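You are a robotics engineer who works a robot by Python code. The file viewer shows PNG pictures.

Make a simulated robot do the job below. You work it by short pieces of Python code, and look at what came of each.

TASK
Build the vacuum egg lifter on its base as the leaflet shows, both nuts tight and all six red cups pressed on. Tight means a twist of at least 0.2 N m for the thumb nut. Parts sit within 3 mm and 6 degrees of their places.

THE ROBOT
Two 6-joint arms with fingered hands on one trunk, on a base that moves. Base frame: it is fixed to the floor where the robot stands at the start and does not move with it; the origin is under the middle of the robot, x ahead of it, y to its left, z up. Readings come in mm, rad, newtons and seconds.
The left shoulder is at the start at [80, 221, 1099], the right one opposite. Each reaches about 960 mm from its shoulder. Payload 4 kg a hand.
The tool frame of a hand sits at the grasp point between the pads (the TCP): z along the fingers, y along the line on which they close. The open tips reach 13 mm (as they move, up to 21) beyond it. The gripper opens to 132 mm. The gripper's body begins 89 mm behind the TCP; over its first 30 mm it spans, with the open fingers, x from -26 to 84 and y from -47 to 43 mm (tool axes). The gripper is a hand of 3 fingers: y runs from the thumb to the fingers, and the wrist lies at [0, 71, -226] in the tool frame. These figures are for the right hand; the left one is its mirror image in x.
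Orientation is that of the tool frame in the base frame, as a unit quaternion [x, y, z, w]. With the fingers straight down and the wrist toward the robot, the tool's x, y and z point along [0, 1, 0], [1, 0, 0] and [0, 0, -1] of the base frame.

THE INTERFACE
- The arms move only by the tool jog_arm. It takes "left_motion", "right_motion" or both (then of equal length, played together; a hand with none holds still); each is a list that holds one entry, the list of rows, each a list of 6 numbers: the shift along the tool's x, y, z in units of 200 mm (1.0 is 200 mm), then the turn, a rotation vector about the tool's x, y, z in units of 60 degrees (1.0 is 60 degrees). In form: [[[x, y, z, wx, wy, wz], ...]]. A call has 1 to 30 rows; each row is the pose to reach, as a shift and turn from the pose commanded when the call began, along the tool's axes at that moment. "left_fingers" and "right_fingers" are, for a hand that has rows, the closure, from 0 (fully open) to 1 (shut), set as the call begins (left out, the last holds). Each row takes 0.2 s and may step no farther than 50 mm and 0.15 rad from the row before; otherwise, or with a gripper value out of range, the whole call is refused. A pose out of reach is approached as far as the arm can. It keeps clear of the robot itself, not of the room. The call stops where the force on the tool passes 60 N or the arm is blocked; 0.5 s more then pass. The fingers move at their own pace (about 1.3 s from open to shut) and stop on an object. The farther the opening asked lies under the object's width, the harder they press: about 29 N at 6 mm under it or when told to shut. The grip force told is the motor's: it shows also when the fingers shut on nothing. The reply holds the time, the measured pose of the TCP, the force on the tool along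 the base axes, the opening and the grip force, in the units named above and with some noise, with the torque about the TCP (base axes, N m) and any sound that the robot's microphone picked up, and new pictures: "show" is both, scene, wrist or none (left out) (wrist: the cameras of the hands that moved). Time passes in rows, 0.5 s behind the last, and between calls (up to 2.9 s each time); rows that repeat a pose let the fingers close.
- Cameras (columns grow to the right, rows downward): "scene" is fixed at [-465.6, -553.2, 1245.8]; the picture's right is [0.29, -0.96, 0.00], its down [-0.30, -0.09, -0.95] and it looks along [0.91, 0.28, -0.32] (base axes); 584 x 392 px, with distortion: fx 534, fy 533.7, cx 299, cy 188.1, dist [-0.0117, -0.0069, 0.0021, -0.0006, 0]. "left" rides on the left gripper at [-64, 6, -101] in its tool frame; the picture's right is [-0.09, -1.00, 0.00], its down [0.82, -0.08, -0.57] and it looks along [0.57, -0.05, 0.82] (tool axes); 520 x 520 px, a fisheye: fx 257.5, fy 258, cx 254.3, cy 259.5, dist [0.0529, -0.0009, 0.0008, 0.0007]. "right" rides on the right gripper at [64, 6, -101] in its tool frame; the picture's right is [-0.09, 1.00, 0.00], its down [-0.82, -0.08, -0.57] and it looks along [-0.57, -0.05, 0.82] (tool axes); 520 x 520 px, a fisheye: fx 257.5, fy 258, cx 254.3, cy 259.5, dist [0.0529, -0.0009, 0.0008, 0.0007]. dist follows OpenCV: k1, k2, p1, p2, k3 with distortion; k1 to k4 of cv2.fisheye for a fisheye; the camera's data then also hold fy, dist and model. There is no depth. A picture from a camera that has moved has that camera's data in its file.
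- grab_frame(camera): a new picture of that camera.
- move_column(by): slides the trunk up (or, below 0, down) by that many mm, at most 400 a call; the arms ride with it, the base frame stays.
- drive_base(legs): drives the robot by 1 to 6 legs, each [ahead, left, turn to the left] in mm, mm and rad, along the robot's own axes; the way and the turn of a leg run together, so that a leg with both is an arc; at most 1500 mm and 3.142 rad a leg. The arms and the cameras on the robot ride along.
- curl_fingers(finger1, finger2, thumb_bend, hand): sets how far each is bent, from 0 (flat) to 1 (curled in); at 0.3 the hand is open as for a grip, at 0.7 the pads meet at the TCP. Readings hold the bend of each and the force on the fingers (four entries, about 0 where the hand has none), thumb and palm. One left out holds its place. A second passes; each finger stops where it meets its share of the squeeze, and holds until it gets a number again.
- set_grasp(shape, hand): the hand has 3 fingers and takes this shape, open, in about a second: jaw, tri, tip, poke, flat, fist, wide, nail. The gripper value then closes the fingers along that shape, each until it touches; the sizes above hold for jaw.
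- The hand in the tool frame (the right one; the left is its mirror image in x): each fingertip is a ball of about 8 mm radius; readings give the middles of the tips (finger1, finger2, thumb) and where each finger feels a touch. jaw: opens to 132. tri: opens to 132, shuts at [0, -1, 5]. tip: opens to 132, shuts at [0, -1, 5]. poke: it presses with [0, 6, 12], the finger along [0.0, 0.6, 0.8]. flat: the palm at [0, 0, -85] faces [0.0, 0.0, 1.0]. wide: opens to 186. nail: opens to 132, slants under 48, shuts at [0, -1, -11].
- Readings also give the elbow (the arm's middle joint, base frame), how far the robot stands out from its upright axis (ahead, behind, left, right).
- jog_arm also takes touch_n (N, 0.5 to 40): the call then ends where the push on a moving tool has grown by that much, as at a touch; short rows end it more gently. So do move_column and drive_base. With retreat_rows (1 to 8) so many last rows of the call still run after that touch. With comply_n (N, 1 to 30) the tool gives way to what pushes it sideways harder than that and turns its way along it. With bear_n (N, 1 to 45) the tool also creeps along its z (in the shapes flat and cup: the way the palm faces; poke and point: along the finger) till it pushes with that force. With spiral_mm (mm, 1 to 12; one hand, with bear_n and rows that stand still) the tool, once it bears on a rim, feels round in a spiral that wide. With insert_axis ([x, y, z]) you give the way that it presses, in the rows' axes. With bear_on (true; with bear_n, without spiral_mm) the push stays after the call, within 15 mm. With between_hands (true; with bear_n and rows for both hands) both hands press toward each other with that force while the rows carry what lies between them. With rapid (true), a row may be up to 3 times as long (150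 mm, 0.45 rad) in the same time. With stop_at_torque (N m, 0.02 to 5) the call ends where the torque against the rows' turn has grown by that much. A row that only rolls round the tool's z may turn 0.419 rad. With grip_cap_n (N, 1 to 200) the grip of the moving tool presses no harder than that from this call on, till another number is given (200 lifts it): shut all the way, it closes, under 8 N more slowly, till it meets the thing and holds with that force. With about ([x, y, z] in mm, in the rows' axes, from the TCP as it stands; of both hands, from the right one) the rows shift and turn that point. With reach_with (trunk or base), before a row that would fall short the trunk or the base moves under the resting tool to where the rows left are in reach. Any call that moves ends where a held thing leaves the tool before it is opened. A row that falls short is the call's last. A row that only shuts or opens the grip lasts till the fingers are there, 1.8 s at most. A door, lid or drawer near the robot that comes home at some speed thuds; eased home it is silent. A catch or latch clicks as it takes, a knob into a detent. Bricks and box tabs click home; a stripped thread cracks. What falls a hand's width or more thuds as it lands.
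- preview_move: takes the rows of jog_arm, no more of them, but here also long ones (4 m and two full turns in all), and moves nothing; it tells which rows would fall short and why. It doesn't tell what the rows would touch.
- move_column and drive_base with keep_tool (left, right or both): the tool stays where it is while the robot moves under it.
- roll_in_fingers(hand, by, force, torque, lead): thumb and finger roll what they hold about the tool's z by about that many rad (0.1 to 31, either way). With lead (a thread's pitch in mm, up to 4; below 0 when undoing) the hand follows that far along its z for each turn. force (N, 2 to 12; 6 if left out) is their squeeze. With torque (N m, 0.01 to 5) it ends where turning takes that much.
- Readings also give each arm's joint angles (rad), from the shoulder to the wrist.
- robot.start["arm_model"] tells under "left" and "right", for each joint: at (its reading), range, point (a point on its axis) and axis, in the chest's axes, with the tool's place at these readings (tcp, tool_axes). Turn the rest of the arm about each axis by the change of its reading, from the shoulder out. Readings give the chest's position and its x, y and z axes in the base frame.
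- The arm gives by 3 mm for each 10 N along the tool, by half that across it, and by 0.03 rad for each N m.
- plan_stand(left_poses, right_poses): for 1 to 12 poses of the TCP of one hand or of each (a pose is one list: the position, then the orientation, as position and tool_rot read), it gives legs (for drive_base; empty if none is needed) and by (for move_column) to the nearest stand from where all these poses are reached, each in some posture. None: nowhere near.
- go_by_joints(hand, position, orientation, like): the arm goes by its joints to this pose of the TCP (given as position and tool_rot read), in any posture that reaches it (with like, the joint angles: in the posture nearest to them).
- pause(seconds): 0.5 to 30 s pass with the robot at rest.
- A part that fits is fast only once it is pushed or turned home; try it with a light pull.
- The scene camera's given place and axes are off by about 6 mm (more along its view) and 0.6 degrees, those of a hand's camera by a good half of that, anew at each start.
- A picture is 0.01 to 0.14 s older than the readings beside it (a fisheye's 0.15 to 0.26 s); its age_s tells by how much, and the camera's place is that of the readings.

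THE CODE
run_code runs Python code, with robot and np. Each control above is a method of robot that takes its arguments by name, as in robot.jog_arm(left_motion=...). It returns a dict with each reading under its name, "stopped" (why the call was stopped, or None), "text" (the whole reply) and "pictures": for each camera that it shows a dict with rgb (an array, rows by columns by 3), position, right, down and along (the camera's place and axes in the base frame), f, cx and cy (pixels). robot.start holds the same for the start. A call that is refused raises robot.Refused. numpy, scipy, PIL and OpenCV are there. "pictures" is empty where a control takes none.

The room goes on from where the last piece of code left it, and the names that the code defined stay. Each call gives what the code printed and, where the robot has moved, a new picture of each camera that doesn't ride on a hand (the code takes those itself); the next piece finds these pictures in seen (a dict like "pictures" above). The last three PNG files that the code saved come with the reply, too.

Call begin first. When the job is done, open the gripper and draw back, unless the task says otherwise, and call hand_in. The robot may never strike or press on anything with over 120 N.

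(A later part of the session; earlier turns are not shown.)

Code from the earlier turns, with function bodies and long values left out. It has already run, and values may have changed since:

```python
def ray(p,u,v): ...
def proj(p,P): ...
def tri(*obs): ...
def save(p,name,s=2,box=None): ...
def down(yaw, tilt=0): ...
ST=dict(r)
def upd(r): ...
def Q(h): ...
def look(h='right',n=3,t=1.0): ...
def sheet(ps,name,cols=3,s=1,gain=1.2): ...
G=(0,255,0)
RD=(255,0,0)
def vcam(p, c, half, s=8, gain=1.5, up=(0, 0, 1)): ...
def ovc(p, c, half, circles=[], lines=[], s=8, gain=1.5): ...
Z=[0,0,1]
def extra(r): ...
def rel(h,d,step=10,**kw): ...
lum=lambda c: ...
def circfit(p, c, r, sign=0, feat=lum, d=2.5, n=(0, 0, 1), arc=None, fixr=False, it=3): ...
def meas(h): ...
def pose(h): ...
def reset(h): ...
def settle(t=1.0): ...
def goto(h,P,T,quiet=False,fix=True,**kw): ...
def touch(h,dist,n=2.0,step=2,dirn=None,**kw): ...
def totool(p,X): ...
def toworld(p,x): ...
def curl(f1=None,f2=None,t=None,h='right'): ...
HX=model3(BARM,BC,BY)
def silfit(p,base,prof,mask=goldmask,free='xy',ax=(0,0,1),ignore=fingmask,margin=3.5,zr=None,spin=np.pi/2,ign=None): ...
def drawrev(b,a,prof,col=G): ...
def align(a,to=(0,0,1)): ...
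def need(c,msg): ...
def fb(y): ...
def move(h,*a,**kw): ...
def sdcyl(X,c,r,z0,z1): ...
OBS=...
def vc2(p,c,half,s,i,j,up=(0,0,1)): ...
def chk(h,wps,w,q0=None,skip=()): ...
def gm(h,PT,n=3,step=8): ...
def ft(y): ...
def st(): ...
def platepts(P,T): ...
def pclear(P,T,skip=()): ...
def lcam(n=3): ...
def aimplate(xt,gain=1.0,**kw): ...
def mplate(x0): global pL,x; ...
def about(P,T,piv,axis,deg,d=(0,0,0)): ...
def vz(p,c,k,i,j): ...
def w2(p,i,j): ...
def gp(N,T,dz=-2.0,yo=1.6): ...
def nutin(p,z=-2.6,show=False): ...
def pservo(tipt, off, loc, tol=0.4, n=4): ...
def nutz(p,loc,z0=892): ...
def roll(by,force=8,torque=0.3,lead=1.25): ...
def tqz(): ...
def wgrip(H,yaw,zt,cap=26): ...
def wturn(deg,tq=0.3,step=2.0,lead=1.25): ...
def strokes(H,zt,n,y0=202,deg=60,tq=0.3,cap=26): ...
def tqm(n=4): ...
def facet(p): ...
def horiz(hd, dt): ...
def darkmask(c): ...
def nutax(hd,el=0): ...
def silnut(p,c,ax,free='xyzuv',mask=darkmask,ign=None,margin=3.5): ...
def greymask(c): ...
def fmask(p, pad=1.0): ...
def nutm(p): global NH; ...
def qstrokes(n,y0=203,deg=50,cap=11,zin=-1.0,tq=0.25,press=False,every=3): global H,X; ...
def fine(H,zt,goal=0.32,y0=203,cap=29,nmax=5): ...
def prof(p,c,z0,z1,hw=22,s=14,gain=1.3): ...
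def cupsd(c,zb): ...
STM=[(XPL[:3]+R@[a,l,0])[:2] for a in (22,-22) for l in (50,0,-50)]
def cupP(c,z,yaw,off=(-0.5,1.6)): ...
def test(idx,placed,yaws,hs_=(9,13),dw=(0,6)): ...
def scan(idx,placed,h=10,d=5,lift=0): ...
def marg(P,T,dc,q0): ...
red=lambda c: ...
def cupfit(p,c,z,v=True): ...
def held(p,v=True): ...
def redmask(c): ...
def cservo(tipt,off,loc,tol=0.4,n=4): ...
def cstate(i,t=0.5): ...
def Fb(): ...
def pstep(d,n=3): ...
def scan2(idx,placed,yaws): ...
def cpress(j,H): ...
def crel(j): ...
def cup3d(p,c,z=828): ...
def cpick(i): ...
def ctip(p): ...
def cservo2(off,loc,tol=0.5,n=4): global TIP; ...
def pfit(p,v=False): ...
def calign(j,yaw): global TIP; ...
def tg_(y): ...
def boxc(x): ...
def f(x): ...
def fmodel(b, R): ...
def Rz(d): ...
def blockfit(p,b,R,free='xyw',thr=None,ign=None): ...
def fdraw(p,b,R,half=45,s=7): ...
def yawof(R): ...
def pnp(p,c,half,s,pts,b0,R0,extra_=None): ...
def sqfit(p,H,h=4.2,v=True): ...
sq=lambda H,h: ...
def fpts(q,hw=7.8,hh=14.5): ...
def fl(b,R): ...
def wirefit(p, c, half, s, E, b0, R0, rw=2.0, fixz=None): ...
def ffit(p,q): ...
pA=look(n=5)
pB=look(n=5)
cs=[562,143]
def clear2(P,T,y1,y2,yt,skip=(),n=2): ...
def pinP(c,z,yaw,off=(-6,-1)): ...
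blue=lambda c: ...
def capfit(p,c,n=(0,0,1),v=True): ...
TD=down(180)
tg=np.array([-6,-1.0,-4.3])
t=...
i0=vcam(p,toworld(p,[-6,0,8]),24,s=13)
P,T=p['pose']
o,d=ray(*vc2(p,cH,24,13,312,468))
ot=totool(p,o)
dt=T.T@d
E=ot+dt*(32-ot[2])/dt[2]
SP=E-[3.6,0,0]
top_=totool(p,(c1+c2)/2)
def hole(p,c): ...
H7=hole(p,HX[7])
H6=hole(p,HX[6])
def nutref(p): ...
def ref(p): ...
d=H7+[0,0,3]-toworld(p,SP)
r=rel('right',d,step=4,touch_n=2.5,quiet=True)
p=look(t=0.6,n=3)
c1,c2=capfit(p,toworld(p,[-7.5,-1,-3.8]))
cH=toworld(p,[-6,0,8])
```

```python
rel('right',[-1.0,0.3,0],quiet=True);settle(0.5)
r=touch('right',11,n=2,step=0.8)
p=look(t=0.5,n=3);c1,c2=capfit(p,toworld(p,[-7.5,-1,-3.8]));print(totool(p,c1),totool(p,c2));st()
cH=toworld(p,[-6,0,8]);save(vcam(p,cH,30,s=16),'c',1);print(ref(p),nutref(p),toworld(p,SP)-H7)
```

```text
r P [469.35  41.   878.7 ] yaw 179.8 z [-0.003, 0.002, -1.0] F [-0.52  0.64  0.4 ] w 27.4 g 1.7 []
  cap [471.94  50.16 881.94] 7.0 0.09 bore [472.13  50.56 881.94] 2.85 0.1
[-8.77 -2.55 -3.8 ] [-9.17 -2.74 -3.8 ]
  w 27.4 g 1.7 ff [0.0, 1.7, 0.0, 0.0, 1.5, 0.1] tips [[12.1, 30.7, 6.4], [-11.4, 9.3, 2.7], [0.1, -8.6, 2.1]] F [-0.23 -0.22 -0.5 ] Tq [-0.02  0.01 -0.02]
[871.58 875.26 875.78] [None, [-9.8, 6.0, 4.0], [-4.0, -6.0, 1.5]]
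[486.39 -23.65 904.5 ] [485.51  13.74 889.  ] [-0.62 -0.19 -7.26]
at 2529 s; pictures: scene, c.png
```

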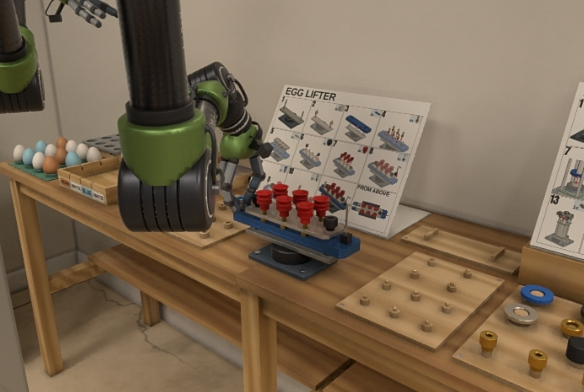

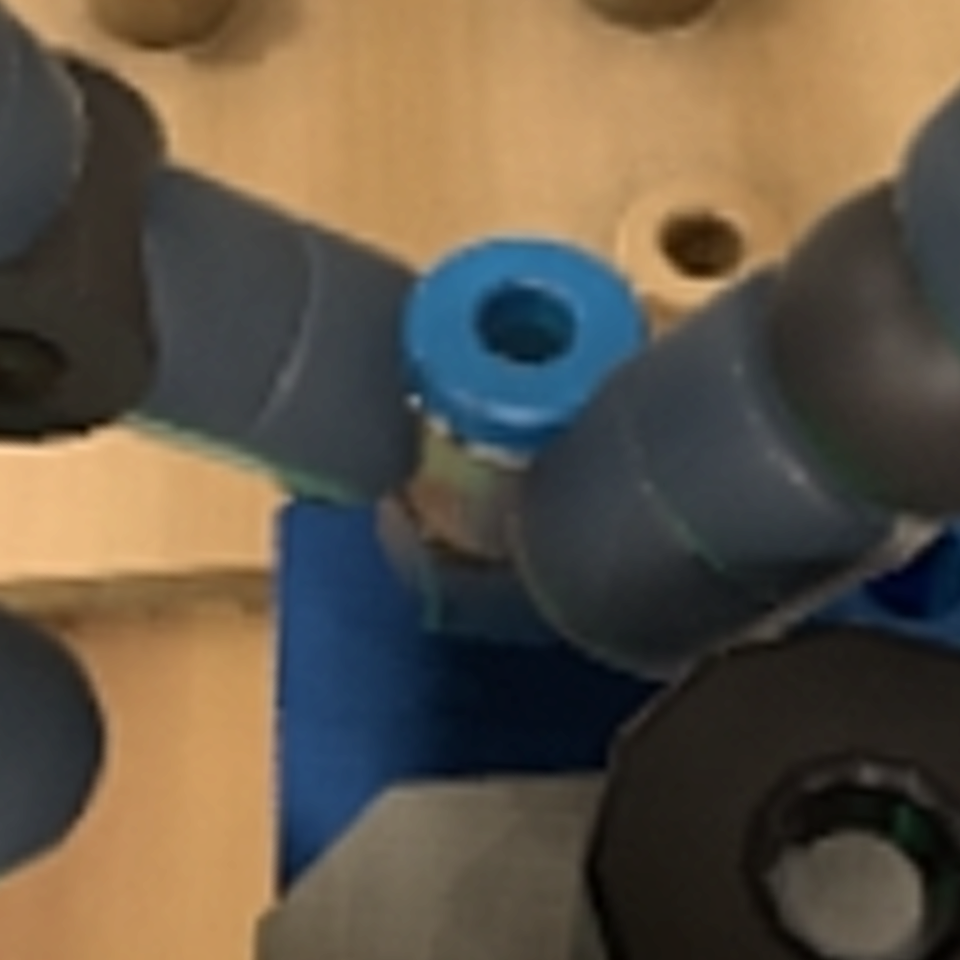

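```python
rel('right',[-1.5,0,0],quiet=True)
heard=[]
for k in range(7):
    r=pstep(1.0,3);e=extra(r);heard+=e;print(k,meas('right')[0],Fb(),ST['right_finger forces'],e)
    if Fb()[2]>6 or heard: break
reset('right')
p=look(t=0.5,n=3);c1,c2=capfit(p,toworld(p,[-8,-1,-3.8]));print(totool(p,c1),totool(p,c2));st()
cH=toworld(p,[-6,0,8]);save(vcam(p,cH,30,s=16),'c',1);print(toworld(p,SP)-H7)
```

```text
0 [468.2   41.56 876.4 ] [-0.35  0.28  0.8 ] [0.0, 1.6, 0.0, 0.0, 1.6, 0.0] []
1 [468.38  41.65 876.5 ] [0.46 0.43 0.7 ] [0.0, 1.6, 0.0, 0.1, 1.7, 0.0] []
2 [468.3   41.83 875.8 ] [-0.14 -0.18  0.4 ] [0.1, 1.7, 0.1, 0.0, 1.6, 0.1] []
3 [468.94  42.35 872.7 ] [0.19 0.31 0.4 ] [0.1, 1.8, 0.1, 0.0, 1.6, 0.0] []
4 [468.99  40.83 873.6 ] [-0.49  0.1   1.7 ] [0.0, 1.7, 0.0, 0.0, 1.9, 0.0] []
5 [468.85  40.65 873.2 ] [-0.74 -0.79  1.6 ] [0.0, 1.9, 0.0, 0.0, 2.0, 0.0] []
6 [468.45  40.8  871.4 ] [-0.77 -0.25  2.  ] [0.0, 2.2, 0.1, 0.1, 2.5, 0.1] []
  cap [469.76  50.48 876.  ] 7.13 0.11 bore [469.54  50.56 876.  ] 3.1 0.11
[-9.44 -2.24 -3.8 ] [-9.52 -2.02 -3.8 ]
  w 27.3 g 2.4 ff [0.0, 2.2, 0.0, 0.1, 2.4, 0.1] tips [[12.1, 30.7, 6.4], [-11.4, 9.3, 2.7], [0.1, -8.6, 2.1]] F [-0.6  -0.61  3.3 ] Tq [0.03 0.01 0.01]
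[864.99 868.74 869.29] [None, [-9.2, 5.4, 3.3], [-3.4, -6.0, 1.6]]
[ -2.43  -0.5  -13.2 ]
at 2535 s; pictures: scene, c.png
```

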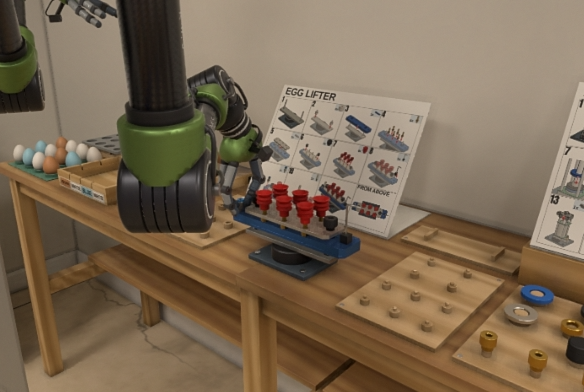

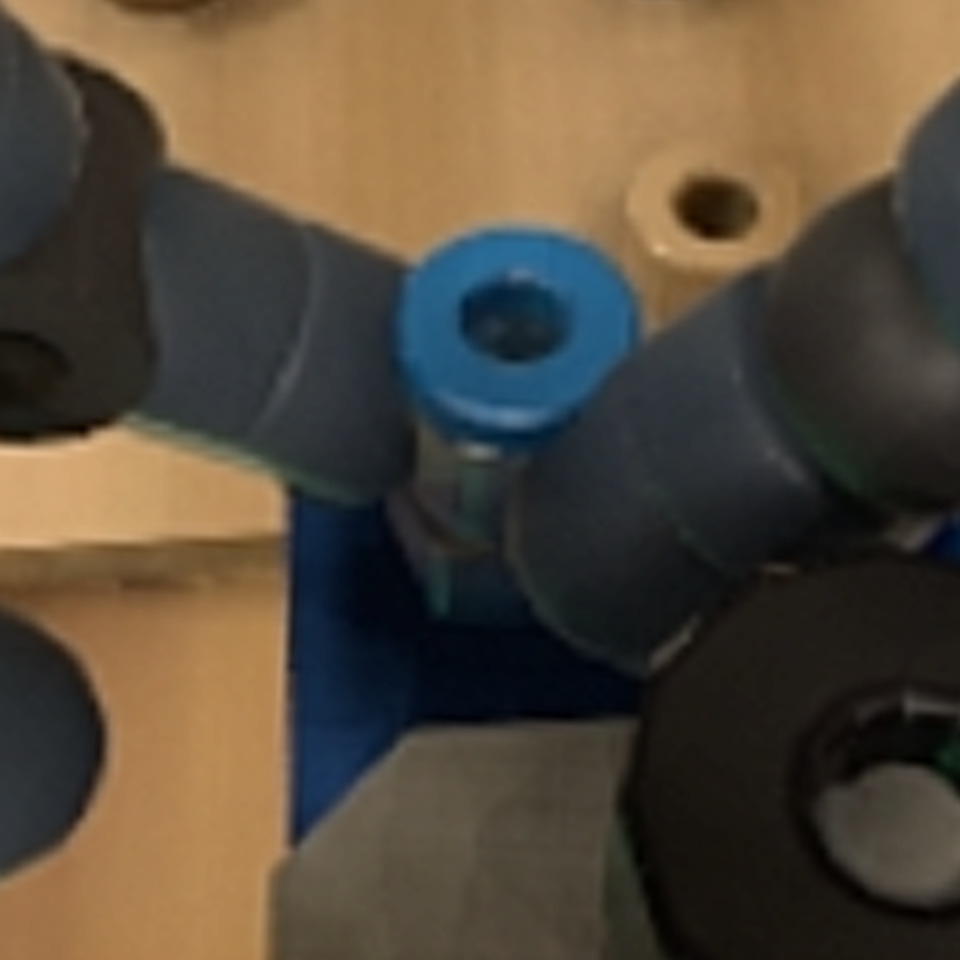

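```python
heard=[]
for k in range(3):
    r=pstep(1.0,3);e=extra(r);heard+=e;print(k,meas('right')[0],Fb(),ST['right_finger forces'],ST['right_touch'],e)
    if Fb()[2]>7 or heard: break
reset('right')
p=look(t=0.5,n=3);c1,c2=capfit(p,toworld(p,[-9,-2,-3.8]));print(totool(p,c1),totool(p,c2));st()
```

```text
0 [467.63  40.42 871.4 ] [-0.05 -0.36  3.1 ] [0.0, 2.5, 0.0, 0.0, 3.2, 0.0] [None, [-9.4, 6.0, 2.8], [-2.6, -6.6, 2.5]] ['heard: snap']
  cap [469.81  50.91 874.98] 7.16 0.1 bore [469.58  50.73 874.98] 3.1 0.06
[-10.41  -2.4   -3.8 ] [-10.23  -2.17  -3.8 ]
  w 27.1 g 3.3 ff [0.0, 2.6, 0.0, 0.1, 3.3, 0.0] tips [[12.1, 30.7, 6.4], [-11.4, 9.3, 2.7], [0.1, -8.6, 2.1]] F [-0.3  -1.24  3.3 ] Tq [ 0.06 -0.01  0.  ]
[864.89 868.64 869.19] [None, [-10.1, 6.1, 2.9], [-2.7, -6.3, 3.2]]
at 2537 s; pictures: scene
```

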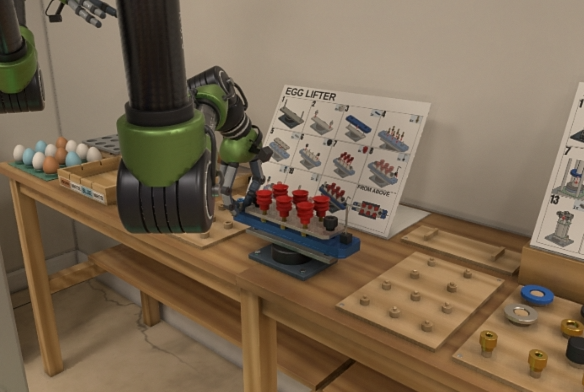

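```python
for k in range(7):
    r=pstep(-1.0,3);print(k,Fb(),extra(r))
    if Fb()[2]<-1.5: break
curl(None,fb(18),ft(21));reset('right');st()
r=touch('right',45,n=3,step=4,dirn=[0,0,1]);need(not r['stopped'],'up')
OBS['fit2']=lambda X:sdcyl(X,HX[7],8,853,878.5)
p=look(t=0.5,n=3);c1,c2=capfit(p,[470,49.5,878.4]);H6=hole(p,HX[6]);print(c1-H6)
save(ovc(p,[480,45,865],45,[],s=9),'c',1)
for y in range(100,135,5):
    print(y,clear2(*pinP(HX[6],878,y),30,18,20.5,n=3),[marg(*pinP(HX[6],z,y),np.array([0,0,dz]),Q('right'))[0] for dz in (0,100,150) for z in (878,925)],[marg(*pinP(cs,823,150),np.array([0,0,dz]),Q('right'))[0] for dz in (100,150)])
```

```text
0 [-0.39 -1.06  0.9 ] []
1 [0.54 0.03 1.  ] []
2 [ 0.56  0.7  -0.4 ] []
3 [-1.26 -1.8  -2.2 ] []
  w 38.9 g 0.2 ff [0.0, 0.0, 0.1, 0.0, 0.1, 0.1] tips [[12.1, 30.7, 6.4], [-11.6, 18.8, 4.1], [0.0, -21.7, 3.6]] F [-0.33 -0.48  1.2 ] Tq [ 0.03  0.   -0.02]
[868.68 870.99 871.33] [None, [-9.4, 5.8, 2.6], [-3.1, -6.3, 0.9]]
r P [469.   41.5 918.6] yaw 179.8 z [-0.001, 0.003, -1.0] F [-0.35  0.28  0.  ] w 39.2 g 0.1 []
  cap [469.86  48.83 878.4 ] 7.06 0.15 bore [469.96  48.95 878.4 ] 3.02 0.08
  hole [500.21  50.13 853.4 ] 3.85 0.23
[-30.35  -1.3   25.  ]
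100 [(-6.6, 't', 'nutL'), (-0.7, 't', 'plate'), (3.4, 't', 'stud0')] [-1, -1, 0.12, 0.0, 0.26, 0.13] [0.62, -1]
105 [(-4.4, 't', 'nutL'), (-0.7, 't', 'plate'), (4.7, 't', 'on0')] [-1, -1, 0.16, 0.05, 0.3, 0.17] [0.62, -1]
110 [(-2.1, 't', 'nutL'), (-0.7, 't', 'plate'), (5.2, 't', 'on0')] [-1, -1, 0.21, 0.09, 0.34, 0.21] [0.62, -1]
115 [(-0.7, 't', 'plate'), (0.2, 't', 'nutL'), (5.0, 'f1', 'fit2')] [0.03, -1, 0.25, 0.14, 0.38, 0.26] [0.62, -1]
120 [(-0.7, 't', 'plate'), (2.4, 'f1', 'fit2'), (2.5, 't', 'nutL')] [0.08, -1, 0.3, 0.19, 0.42, 0.31] [0.62, -1]
125 [(-0.7, 't', 'plate'), (-0.2, 'f1', 'fit2'), (4.5, 't', 'nutL')] [0.13, 0.03, 0.35, 0.24, 0.47, 0.36] [0.62, -1]
130 [(-2.8, 'f1', 'fit2'), (-0.7, 't', 'plate'), (6.3, 't', 'nutL')] [0.18, 0.08, 0.4, 0.29, 0.52, 0.41] [0.62, -1]
at 2544 s; pictures: scene, c.png
```

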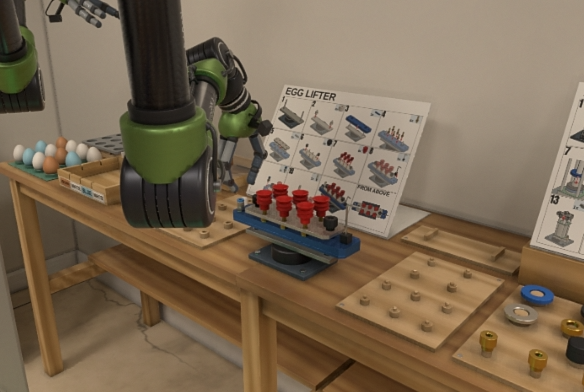

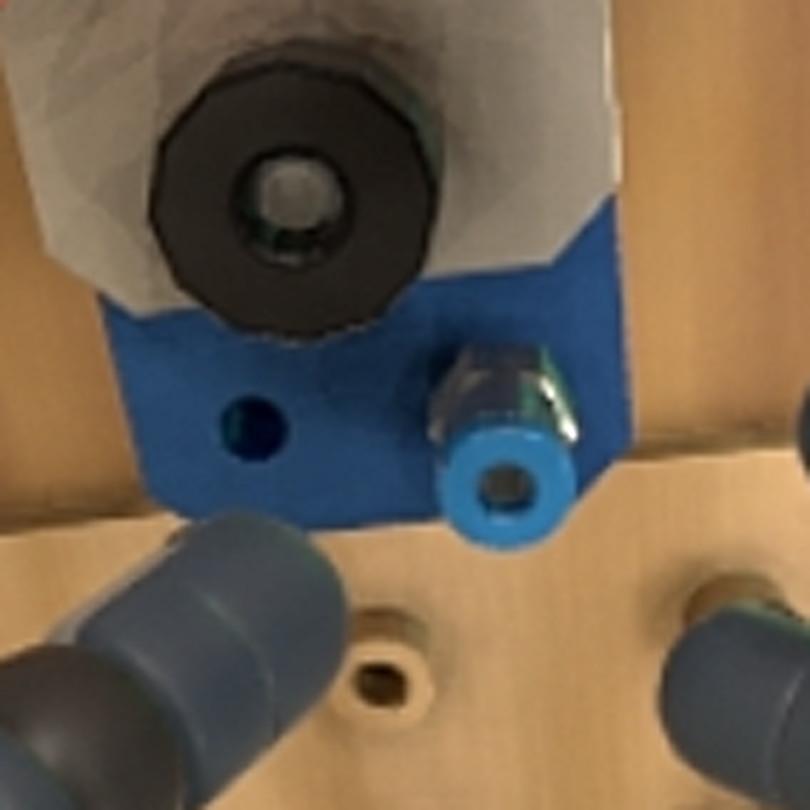

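```python
print([ (y,clear2(*pinP(HX[6],880,y),42,18,20.5,n=3)) for y in (122,126,130)])
white=lambda c:c[...,2].astype(float)
def silfitc(p,c,n=(0,0,1),v=True):
    c1,r1,e1=circfit(p,c,7.0,-1,white,d=2.5,n=n,arc=(0,100))
    if v: print('  sil',c1,r1,e1)
    return c1,r1
ob=[]
for p_ in (pA,pB):
    c1,_=silfitc(p_,[562,143,830.5]);ob.append((p_,*proj(p_,c1)[0]))
STP,e=tri(*ob);print(STP,e)
move('right',[520,100,930],down(160),step=15,quiet=True)
r=upd(robot.move_column(by=100,keep_tool='right'));reset('left');reset('right');settle(0.5)
curl(fb(42),fb(19.5),ft(22))
wps=[pose('right'),pinP(STP,900,140),pinP(STP,826,140)];chk('right',wps,30,skip=('sil',))
move('right',*wps[1],step=15,quiet=True)
gm('right',pinP(STP,848,140),n=3,step=6)
p=look(t=0.5);c1,r1=silfitc(p,STP);ob.append((p,*proj(p,c1)[0]));print(tri(*ob),totool(p,c1))
save(ovc(p,c1,35,[(c1,7.0,Z,G)],s=10),'w',1)
```

```text
[(122, [(1.3, 't', 'plate'), (3.3, 't', 'nutL'), (10.0, 't', 'on0')]), (126, [(1.3, 't', 'plate'), (4.9, 't', 'nutL'), (10.6, 'f1', 'fit2')]), (130, [(1.3, 't', 'plate'), (6.3, 't', 'nutL'), (8.7, 'f1', 'fit2')])]
  sil [562.76 143.34 830.5 ] 7.02 0.21
  sil [563.52 142.39 830.5 ] 6.93 0.04
[563.05 142.68 832.33] [0.1, 0.1]
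to [558.42 138.73 904.7 ] margin 0.53 [('fit2', (57.8, 'f1')), ('bar', (68.4, 'f1')), ('nutL', (71.8, 'f1'))]
to [558.42 138.73 830.7 ] margin 0.55 [('ltray', (28.7, 'f1')), ('bar', (76.4, 'f1'))]
r P [560.18 137.97 853.4 ] yaw 140.0 z [0.004, 0.001, -1.0] F [ 0.01  0.45 -0.5 ] w 49.8 g 0.1 
  sil [561.83 141.68 832.33] 5.94 0.17
(array([562.87, 142.62, 831.05]), [0.5, 0.5, 0.6]) [-3.48 -0.02 21.28]
at 2555 s; pictures: scene, w.png
```

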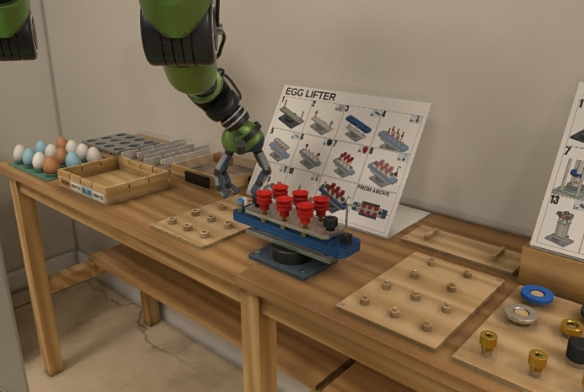

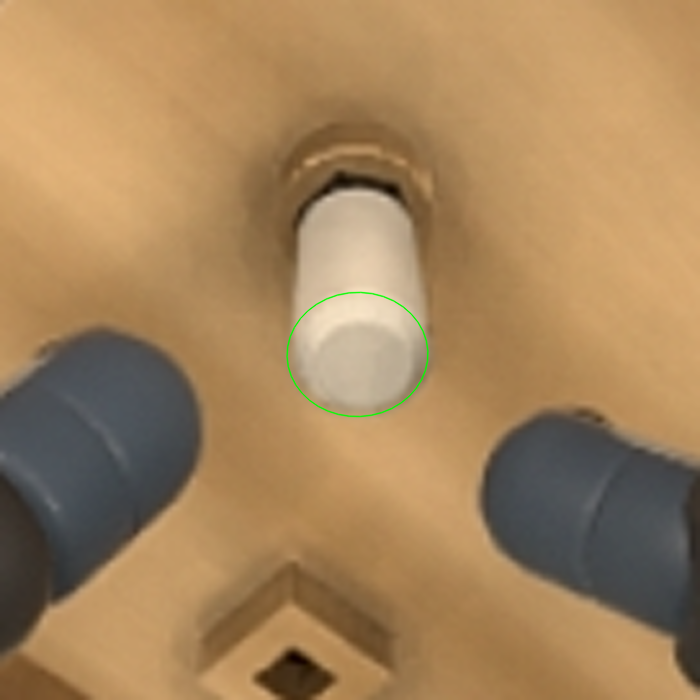

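```python
def whitemask(c):
    c=c.astype(float);return np.clip((c[...,2]/(c[...,0]+1)-0.56)/0.16,0,1)*(c[...,0]>70)
NOI=np.zeros((520,520),bool)
for H_ in (33,35,37):
    SIL=[(4,H_,7.0,1.6)]
    o_=[]
    for p_ in (pA,pB,p):
        b,a,e=silfit(p_,[563,142.7,798],SIL,whitemask,'xyL',ign=NOI);o_.append((np.round(b[:2],2),round(silfit.last[0][0][0],1),e))
    print(H_,o_)
save(ovc(p,b+[0,0,20],30,drawrev(b,a,silfit.last[0]),s=12),'w',1)
```

```text
33 [(array([562.34, 144.21]), np.float64(2.0), 0.07), (array([563.67, 142.14]), np.float64(0.9), 0.09), (array([562.35, 142.71]), np.float64(2.0), 0.06)]
35 [(array([562.6 , 143.32]), np.float64(5.3), 0.07), (array([563.18, 142.59]), np.float64(4.5), 0.1), (array([561.55, 141.83]), np.float64(5.2), 0.08)]
37 [(array([562.85, 142.44]), np.float64(8.4), 0.09), (array([562.65, 143.05]), np.float64(8.7), 0.11), (array([560.75, 140.95]), np.float64(8.3), 0.1)]
at 2555 s; pictures: w.png
```

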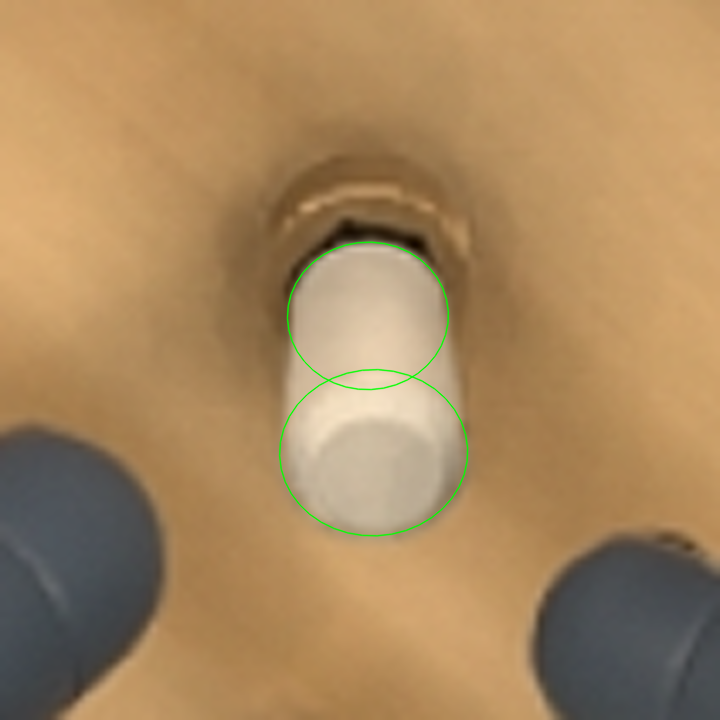

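```python
SIL=[(5,35,7.0,1.6)]
def sfit(p,b,free='xy',ax=(0,0,1)):
    b,a,e=silfit(p,b,SIL,whitemask,free,ax=ax,ign=fmask(p,1.5)&~(whitemask(p['rgb'])>0.5)&(p['rgb'][...,0]<110));return b,a,e
b,a,e=sfit(p,[561.6,141.9,798]);TD=down(140);tg=np.array([-5.6,-1.0,32.7])
gm('right',(b-TD@tg,TD),n=3,step=4)
for k in range(3):
    p=look(t=0.6,n=2);b,a,e=sfit(p,b);t=totool(p,b);print(t,e)
    if abs((t-tg)[0])<0.6 and abs((t-tg)[1])<1.0 and abs((t-tg)[2])<1.3: break
    rel('right',TD@(t-tg)*0.8,quiet=True)
pre=t.copy();i0=ovc(p,b+[0,0,20],30,drawrev(b,a,SIL),s=10)
curl(None,0.76,0.76);st()
p=look(t=0.5,n=3);b,a,e=sfit(p,b,'xyrt');print(totool(p,b),np.degrees(a[:2]),e);st()
sheet([i0,ovc(p,b+[0,0,20],30,drawrev(b,a,SIL),s=10)],'w',2,gain=1)
```

```text
r P [557.03 137.38 832.  ] yaw 140.0 z [0.004, 0.001, -1.0] F [0.02 0.67 0.  ] w 49.8 g 0.0 
[-6.89 -0.73 33.53] 0.09
[-5.36 -0.69 32.39] 0.08
  w 41.0 g 2.8 ff [0.1, 3.3, 0.1, 0.0, 3.6, 0.1] tips [[12.1, 41.9, 4.3], [-11.7, 11.9, 2.1], [-0.4, -12.3, 4.3]] F [-0.15 -0.4   0.3 ] Tq [ 0.02 -0.02  0.01]
[826.03 828.33 826.15] [None, [-9.7, 6.8, 2.2], [-3.3, -6.1, 3.8]]
[-5.28 -0.06 32.35] [ 0.72 -0.45] 0.1
  w 40.9 g 3.7 ff [0.0, 3.4, 0.1, 0.0, 3.6, 0.0] tips [[12.1, 41.9, 4.3], [-11.7, 11.9, 2.1], [-0.4, -12.3, 4.3]] F [-0.23 -0.22  0.4 ] Tq [-0.    0.01  0.  ]
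[826.03 828.33 826.15] [None, [-9.1, 5.8, 1.7], [-2.5, -6.8, 4.0]]
at 2562 s; pictures: scene, w.png
```

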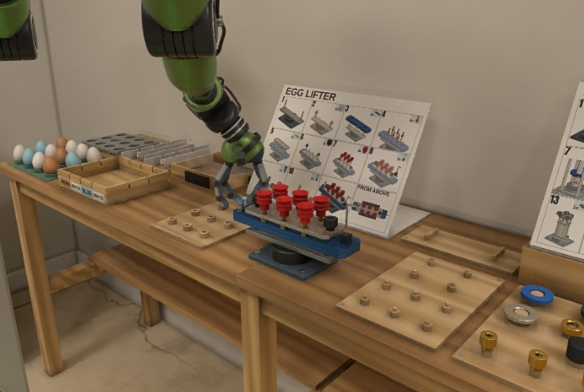

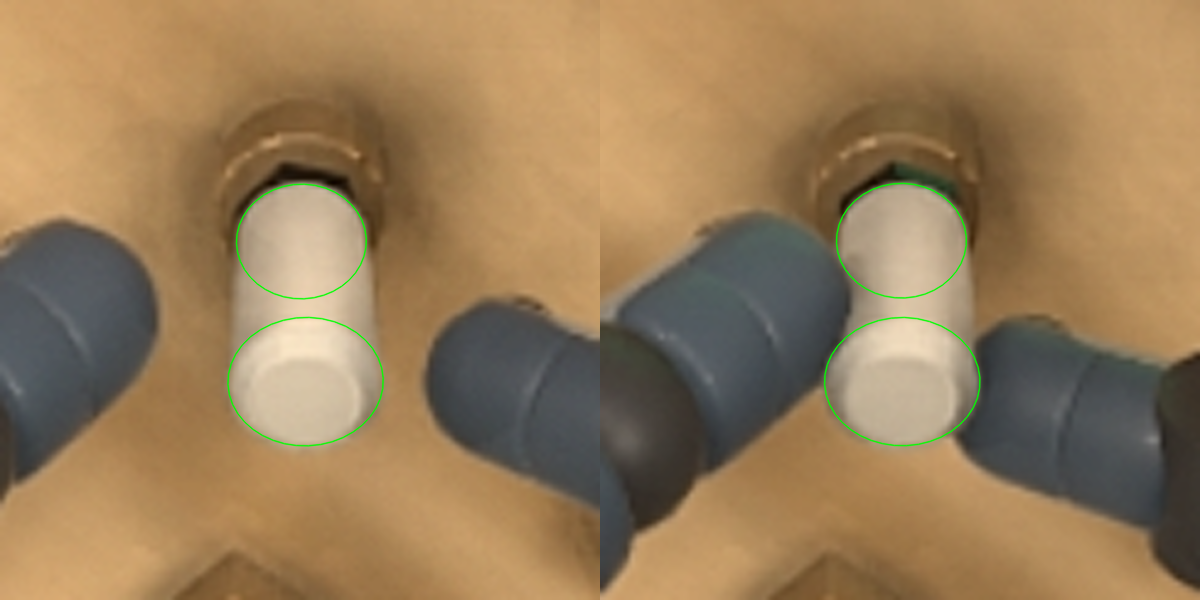

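```python
ZB=totool(p,b)[2]
r=touch('right',18,n=3,step=2,dirn=[0,0,1]);need(not r['stopped'],'lift');st()
need(min(ST['right_finger forces'][1],ST['right_finger forces'][4])>2,'lost')
OBS.pop('sil',None)
P,T=pose('right');move('right',[P[0],P[1],930],TD,step=12,quiet=True)
TD=down(127)
goto('right',np.r_[HX[6][:2],930]-TD@[-5.5,0,0],TD,step=12,fix=False)
goto('right',np.r_[HX[6][:2],915]-TD@[-5.5,0,0],TD,step=8,fix=False)
p=look(t=0.5,n=4);b,a,e=sfit(p,toworld(p,[-5.5,0,ZB]),'xyrt');print(totool(p,b),np.degrees(a[:2]),e);st()
H6=hole(p,HX[6]);print(b-11*a-H6)
save(ovc(p,b+[0,0,10],36,drawrev(b,a,SIL)+[(b-11*a,3.8,a,(255,255,0)),(H6,4.1,Z,RD)],s=12),'c',1);save(p,'w',2)
```

```text
r P [556.9  137.65 848.2 ] yaw 140.0 z [0.004, 0.001, -1.0] F [-0.79  0.74 -0.6 ] w 40.9 g 3.3 []
  w 40.9 g 3.3 ff [0.1, 3.5, 0.1, 0.0, 3.5, 0.1] tips [[12.1, 41.9, 4.3], [-11.7, 11.9, 2.1], [-0.4, -12.3, 4.3]] F [-0.79  0.74 -0.6 ] Tq [ 0.02 -0.   -0.02]
[844.03 846.33 844.15] [None, [-9.0, 5.4, 1.3], [-3.1, -5.7, 2.5]]
r P [495.96  47.34 930.9 ] yaw 126.8 z [0.0, 0.0, -1.0] F [-0.36 -0.17  0.  ] w 40.9 g 3.5 
r P [496.26  45.27 916.2 ] yaw 126.8 z [0.0, 0.0, -1.0] F [ 0.62 -0.15 -0.7 ] w 40.9 g 4.0 
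[-5.82  0.53 32.35] [ 0.67 -1.92] 0.11
  w 40.9 g 3.7 ff [0.0, 3.6, 0.0, 0.1, 3.5, 0.0] tips [[12.1, 41.9, 4.3], [-11.7, 11.9, 2.1], [-0.4, -12.3, 4.3]] F [-0.31  0.19  0.1 ] Tq [-0.03 -0.   -0.01]
[911.  913.2 911. ] [None, [-8.6, 5.5, 1.0], [-3.0, -5.7, 2.5]]
  hole [499.56  48.61 853.4 ] 3.94 0.11
[ 0.28  1.86 18.85]
at 2572 s; pictures: scene, c.png, w.png
```

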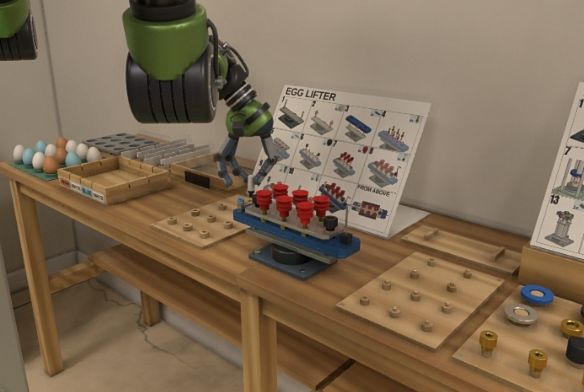

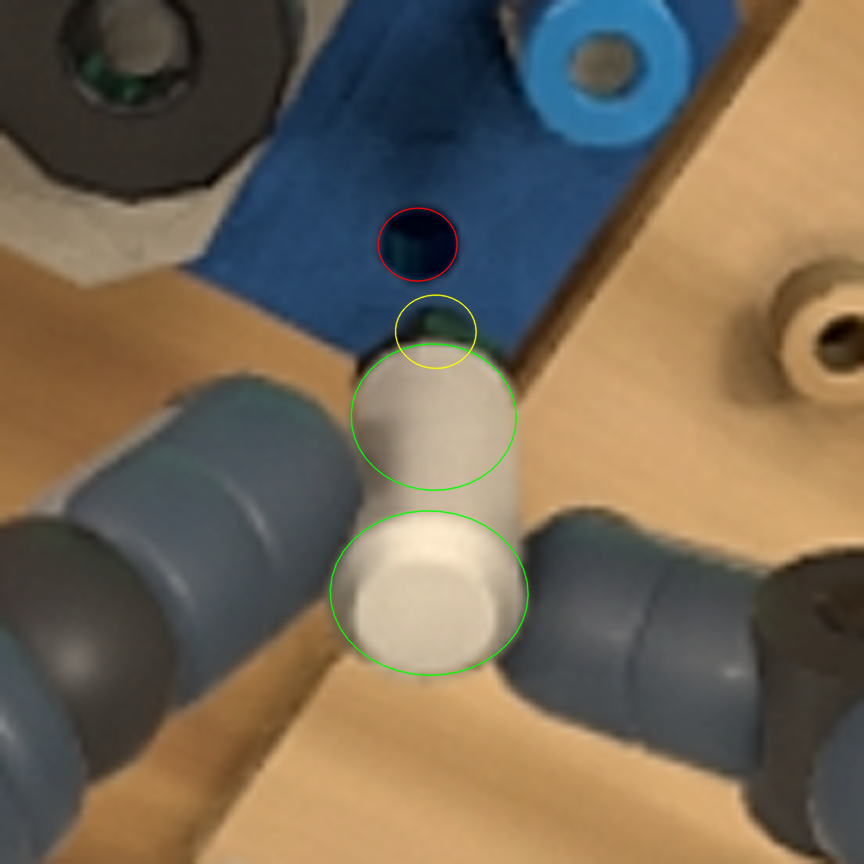

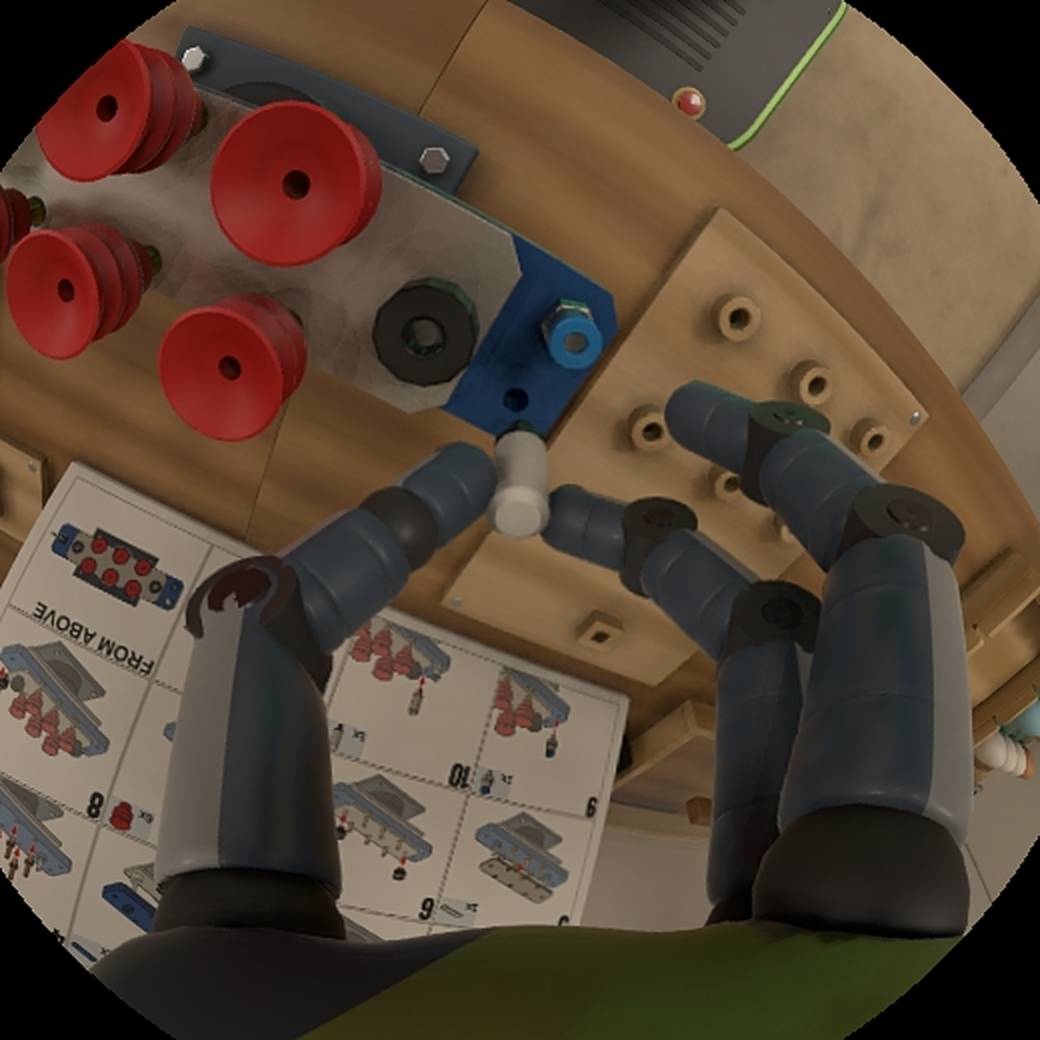

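```python
c1,c2=capfit(p,[469.6,48,878.4]);OFF=H6-(c1+c2)/2;print(OFF)
P,T=p['pose'];at=T.T@a;SP=totool(p,b-10*a);TS=align(a)@T
r=move('right',H6+[0,0,3.5]-TS@SP,TS,step=4,touch_n=2.5,quiet=True);need(not r['stopped'],'touch')
for k in range(3):
    p=look(t=0.6,n=3);c1,c2=capfit(p,c1,v=False);Hn=(c1+c2)/2+OFF
    b,a,e=sfit(p,toworld(p,[-5.7,0.4,ZB]),'xyrt');d=Hn+[0,0,3]-(b-10*a);print(totool(p,b),np.degrees(a[:2]),'need',d)
    if np.linalg.norm(d[:2])<0.6: break
    if k<2: rel('right',d*[0.8,0.8,0.5],quiet=True)
save(ovc(p,b+[0,0,10],30,drawrev(b,a,SIL)+[(Hn,4.1,Z,RD)],s=14,gain=2),'c',1);st()
```

```text
cap [469.07  48.25 878.4 ] 6.97 0.11 bore [468.94  47.81 878.4 ] 3.17 0.12
[ 30.55   0.58 -25.  ]
[-6.3   0.85 32.33] [-0.41 -0.83] need [ 0.73 -1.4  -1.41]
[-6.54  1.   32.32] [-0.64 -1.31] need [ 0.48 -0.65 -0.52]
[-6.58  1.05 32.32] [-0.66 -1.53] need [-1.86  0.32  0.16]
  w 40.9 g 3.4 ff [0.0, 3.5, 0.0, 0.0, 3.5, 0.0] tips [[12.1, 41.9, 4.3], [-11.7, 11.9, 2.1], [-0.4, -12.3, 4.3]] F [ 0.8  -0.07 -0.4 ] Tq [-0.01  0.02 -0.02]
[893.1  896.15 894.96] [None, [-8.5, 6.3, 2.1], [-2.7, -5.8, 3.3]]
at 2577 s; pictures: scene, c.png
```

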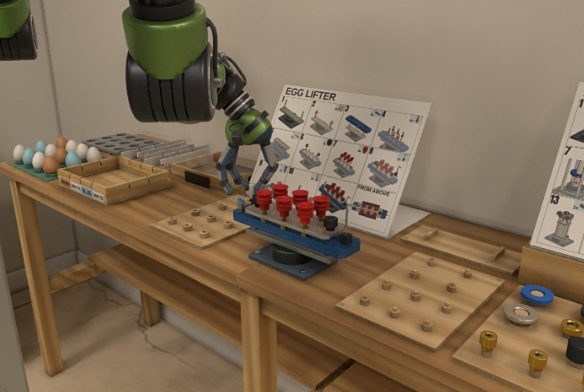

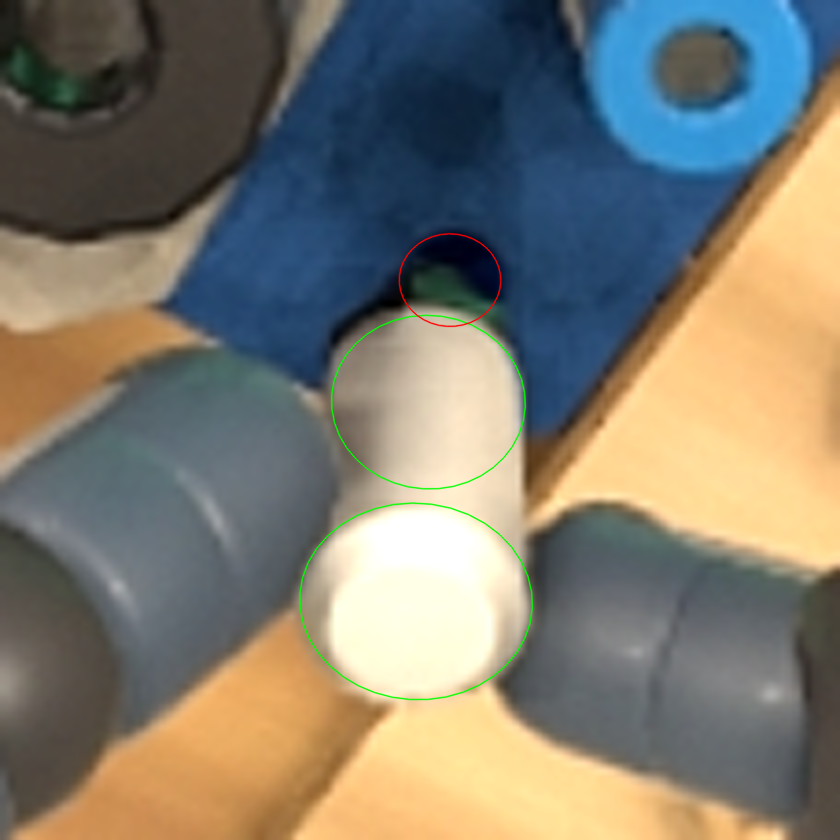

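```python
rel('right',[-1.3,0.5,0],quiet=True)
p=look(t=0.6,n=2);c1,c2=capfit(p,c1,v=False);Hn=(c1+c2)/2+OFF
b,a,e=sfit(p,toworld(p,[-6,0.8,ZB]),'xyrt');d=Hn+[0,0,3]-(b-10*a);print('need',d)
need(np.linalg.norm(d[:2])<1.4,'off')
D=np.array([d[0]*0.5,d[1]*0.5,-10]);r=touch('right',10,n=2,step=0.8,dirn=D/np.linalg.norm(D))
p=look(t=0.6,n=3);c1,c2=capfit(p,c1,v=False);Hn=(c1+c2)/2+OFF
b,a,e=sfit(p,toworld(p,[-6,0.8,ZB]),'xyrt');print(totool(p,b),np.degrees(a[:2]),'base-hole',b-Hn,'top-hole',b+33*a-Hn)
save(ovc(p,b+[0,0,10],30,drawrev(b,a,SIL)+[(Hn,4.1,Z,RD)],s=14,gain=1.6),'c',1);st()
```

```text
need [ 1.19 -0.63  0.37]
r P [494.97  43.79 888.4 ] yaw 126.8 z [0.013, -0.034, -0.999] F [-0.56  0.73  1.  ] w 39.6 g 1.9 []
[-9.75  1.97 32.27] [-1.21 -6.73] base-hole [1.97 1.89 2.78] top-hole [ 1.28 -1.99 35.55]
  w 39.6 g 2.3 ff [0.1, 2.4, 0.0, 0.0, 1.6, 0.0] tips [[12.1, 41.9, 4.3], [-12.1, 9.6, 1.4], [-0.3, -11.3, 2.7]] F [-0.07  0.85 -0.2 ] Tq [ 0.04 -0.01  0.04]
[883.03 886.85 886.42] [None, [-6.6, 6.4, 8.8], [-1.8, -6.0, 3.1]]
at 2582 s; pictures: scene, c.png
```

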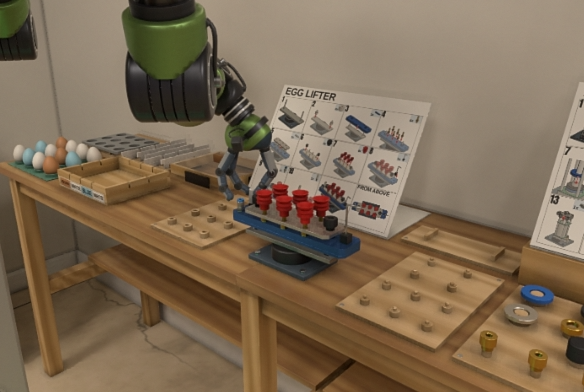

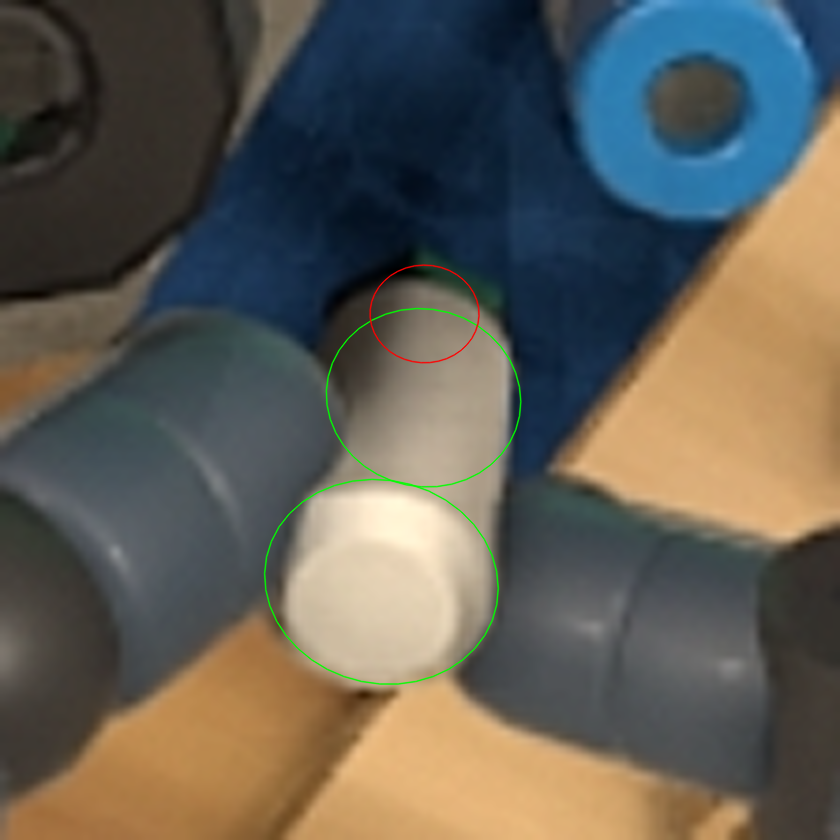

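```python
rel('right',[-0.9,1.6,0],quiet=True)
heard=[]
for k in range(10):
    r=pstep(1.0,3);e=extra(r);heard+=e;print(k,meas('right')[0],Fb(),ST['right_finger forces'],e)
    if Fb()[2]>6 or heard: break
reset('right')
p=look(t=0.6,n=3);c1,c2=capfit(p,c1,v=False);Hn=(c1+c2)/2+OFF
save(ovc(p,Hn+[0,0,12],30,drawrev(Hn,np.array([0,0,1.]),SIL),s=14,gain=1.6),'c',1);st()
```

```text
0 [494.78  45.13 887.5 ] [-0.76  0.2   0.  ] [0.0, 1.3, 0.1, 0.1, 1.4, 0.1] []
1 [494.78  45.13 887.5 ] [ 0.31  0.04 -0.4 ] [0.0, 1.3, 0.1, 0.0, 1.3, 0.1] []
2 [493.39  46.69 886.4 ] [ 0.15  0.4  -0.4 ] [0.0, 1.3, 0.0, 0.1, 1.3, 0.0] []
3 [493.58  46.78 884.9 ] [-1.01  0.52  0.2 ] [0.1, 1.3, 0.0, 0.1, 1.3, 0.1] []
4 [493.81  45.56 883.4 ] [0.27 0.13 0.9 ] [0.0, 1.7, 0.0, 0.1, 1.3, 0.0] []
5 [494.34  45.37 882.7 ] [-0.31 -0.04  1.1 ] [0.0, 1.3, 0.0, 0.0, 0.8, 0.0] []
6 [494.44  45.63 882.7 ] [-0.26  0.32  1.3 ] [0.0, 1.8, 0.0, 0.0, 1.0, 0.0] []
7 [493.97  46.63 879.6 ] [0.28 0.35 0.9 ] [0.1, 1.5, 0.0, 0.0, 1.1, 0.0] []
8 [493.52  44.76 881.4 ] [-1.    0.97  1.1 ] [0.1, 2.0, 0.0, 0.1, 0.9, 0.0] []
9 [492.94  44.83 881.1 ] [-0.94  0.12  0.8 ] [0.1, 1.7, 0.1, 0.1, 0.9, 0.1] []
  w 38.9 g 0.8 ff [0.1, 1.7, 0.1, 0.0, 0.9, 0.0] tips [[12.1, 41.9, 4.3], [-12.6, 8.6, 0.5], [0.1, -9.3, 3.1]] F [-0.43  0.68  1.9 ] Tq [ 0.01 -0.02  0.01]
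[874.11 878.9  877.03] [None, [-7.1, 5.8, 8.0], [-2.3, -6.4, 2.6]]
at 2590 s; pictures: scene, c.png
```

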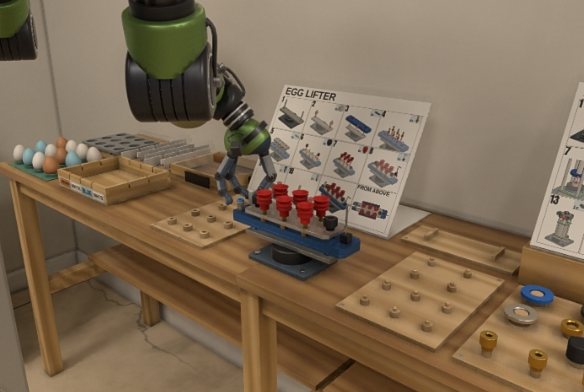

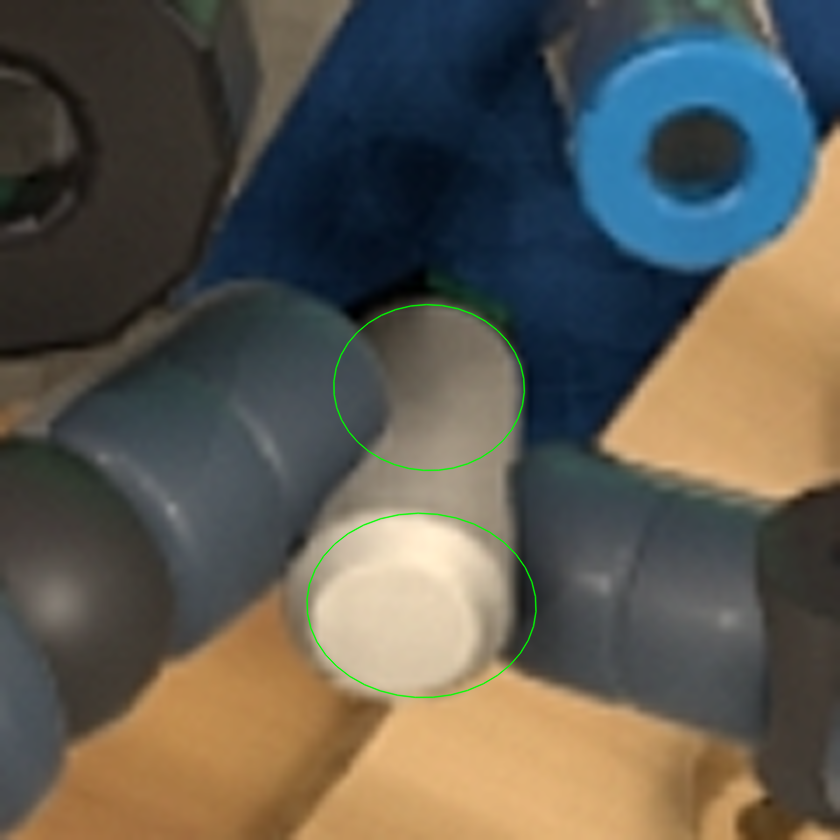

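```python
r=touch('right',3,n=3,step=1,dirn=[0,0,1])
curl(None,fb(19),ft(21));st()
r=touch('right',36,n=3,step=3,dirn=[0,0,1]);need(not r['stopped'],'up')
curl(fb(42),fb(35),0.69);st()
p=look(t=0.6,n=3);c1,c2=capfit(p,c1,v=False);Hn=(c1+c2)/2+OFF;print(Hn)
i0=ovc(p,Hn+[0,0,20],30,drawrev(Hn,np.array([0,0,1.]),SIL),s=10,gain=1.5)
TD=down(127);TT=np.array(ST['right_fingertips'][2])*[1,1,0]+[0,-1.5,15]
Pp=Hn+[0,0,35+5]-TD@TT;print(Pp,clear2(Pp-[0,0,7],TD,42,35,10.5,n=3))
gm('right',(Pp,TD),n=2.5,step=4)
p=look(t=0.6,n=3);c1,c2=capfit(p,c1,v=False);Hn=(c1+c2)/2+OFF;print(toworld(p,TT)-Hn)
sheet([i0,ovc(p,Hn+[0,0,20],30,drawrev(Hn,np.array([0,0,1.]),SIL),s=10,gain=1.5)],'c',2,gain=1)
```

```text
r P [494.49  44.34 880.9 ] yaw 126.7 z [0.014, -0.036, -0.999] F [-0.46 -0.43 -0.1 ] w 39.0 g 1.2 []
  w 51.6 g 0.0 ff [0.0, 0.0, 0.0, 0.0, 0.1, 0.1] tips [[12.1, 41.9, 4.3], [-12.2, 17.0, 2.4], [0.9, -24.3, 4.2]] F [ 0.21 -0.45  5.4 ] Tq [-0.12 -0.07 -0.01]
[877.11 879.71 879.47] [None, [-7.5, 5.8, 6.6], [-1.3, -6.4, 2.8]]
r P [493.15  44.37 917.8 ] yaw 126.7 z [0.015, -0.033, -0.999] F [-0.22  0.01  0.5 ] w 50.8 g 0.1 []
  w 39.7 g 0.0 ff [0.0, 0.1, 0.0, 0.0, 0.0, 0.1] tips [[12.1, 41.9, 4.3], [-11.9, 31.0, 5.3], [-0.5, -11.4, 4.3]] F [-0.4  -0.08 -0.1 ] Tq [ 0.01 -0.   -0.01]
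[913.11 912.32 914.9 ] [None, [-7.5, 5.8, 6.6], [-1.3, -6.4, 2.8]]
[498.62  48.27 853.4 ]
[490.46  58.28 908.4 ] [(16.3, 't', 'nutL'), (17.7, 't', 'fit2'), (24.8, 't', 'plate')]
r P [489.74  60.44 906.4 ] yaw 127.1 z [0.0, 0.0, -1.0] F [-0.11  0.94 -0.2 ] w 39.1 g 0.1 
[-1.3   0.67 38.61]
at 2600 s; pictures: scene, c.png
```

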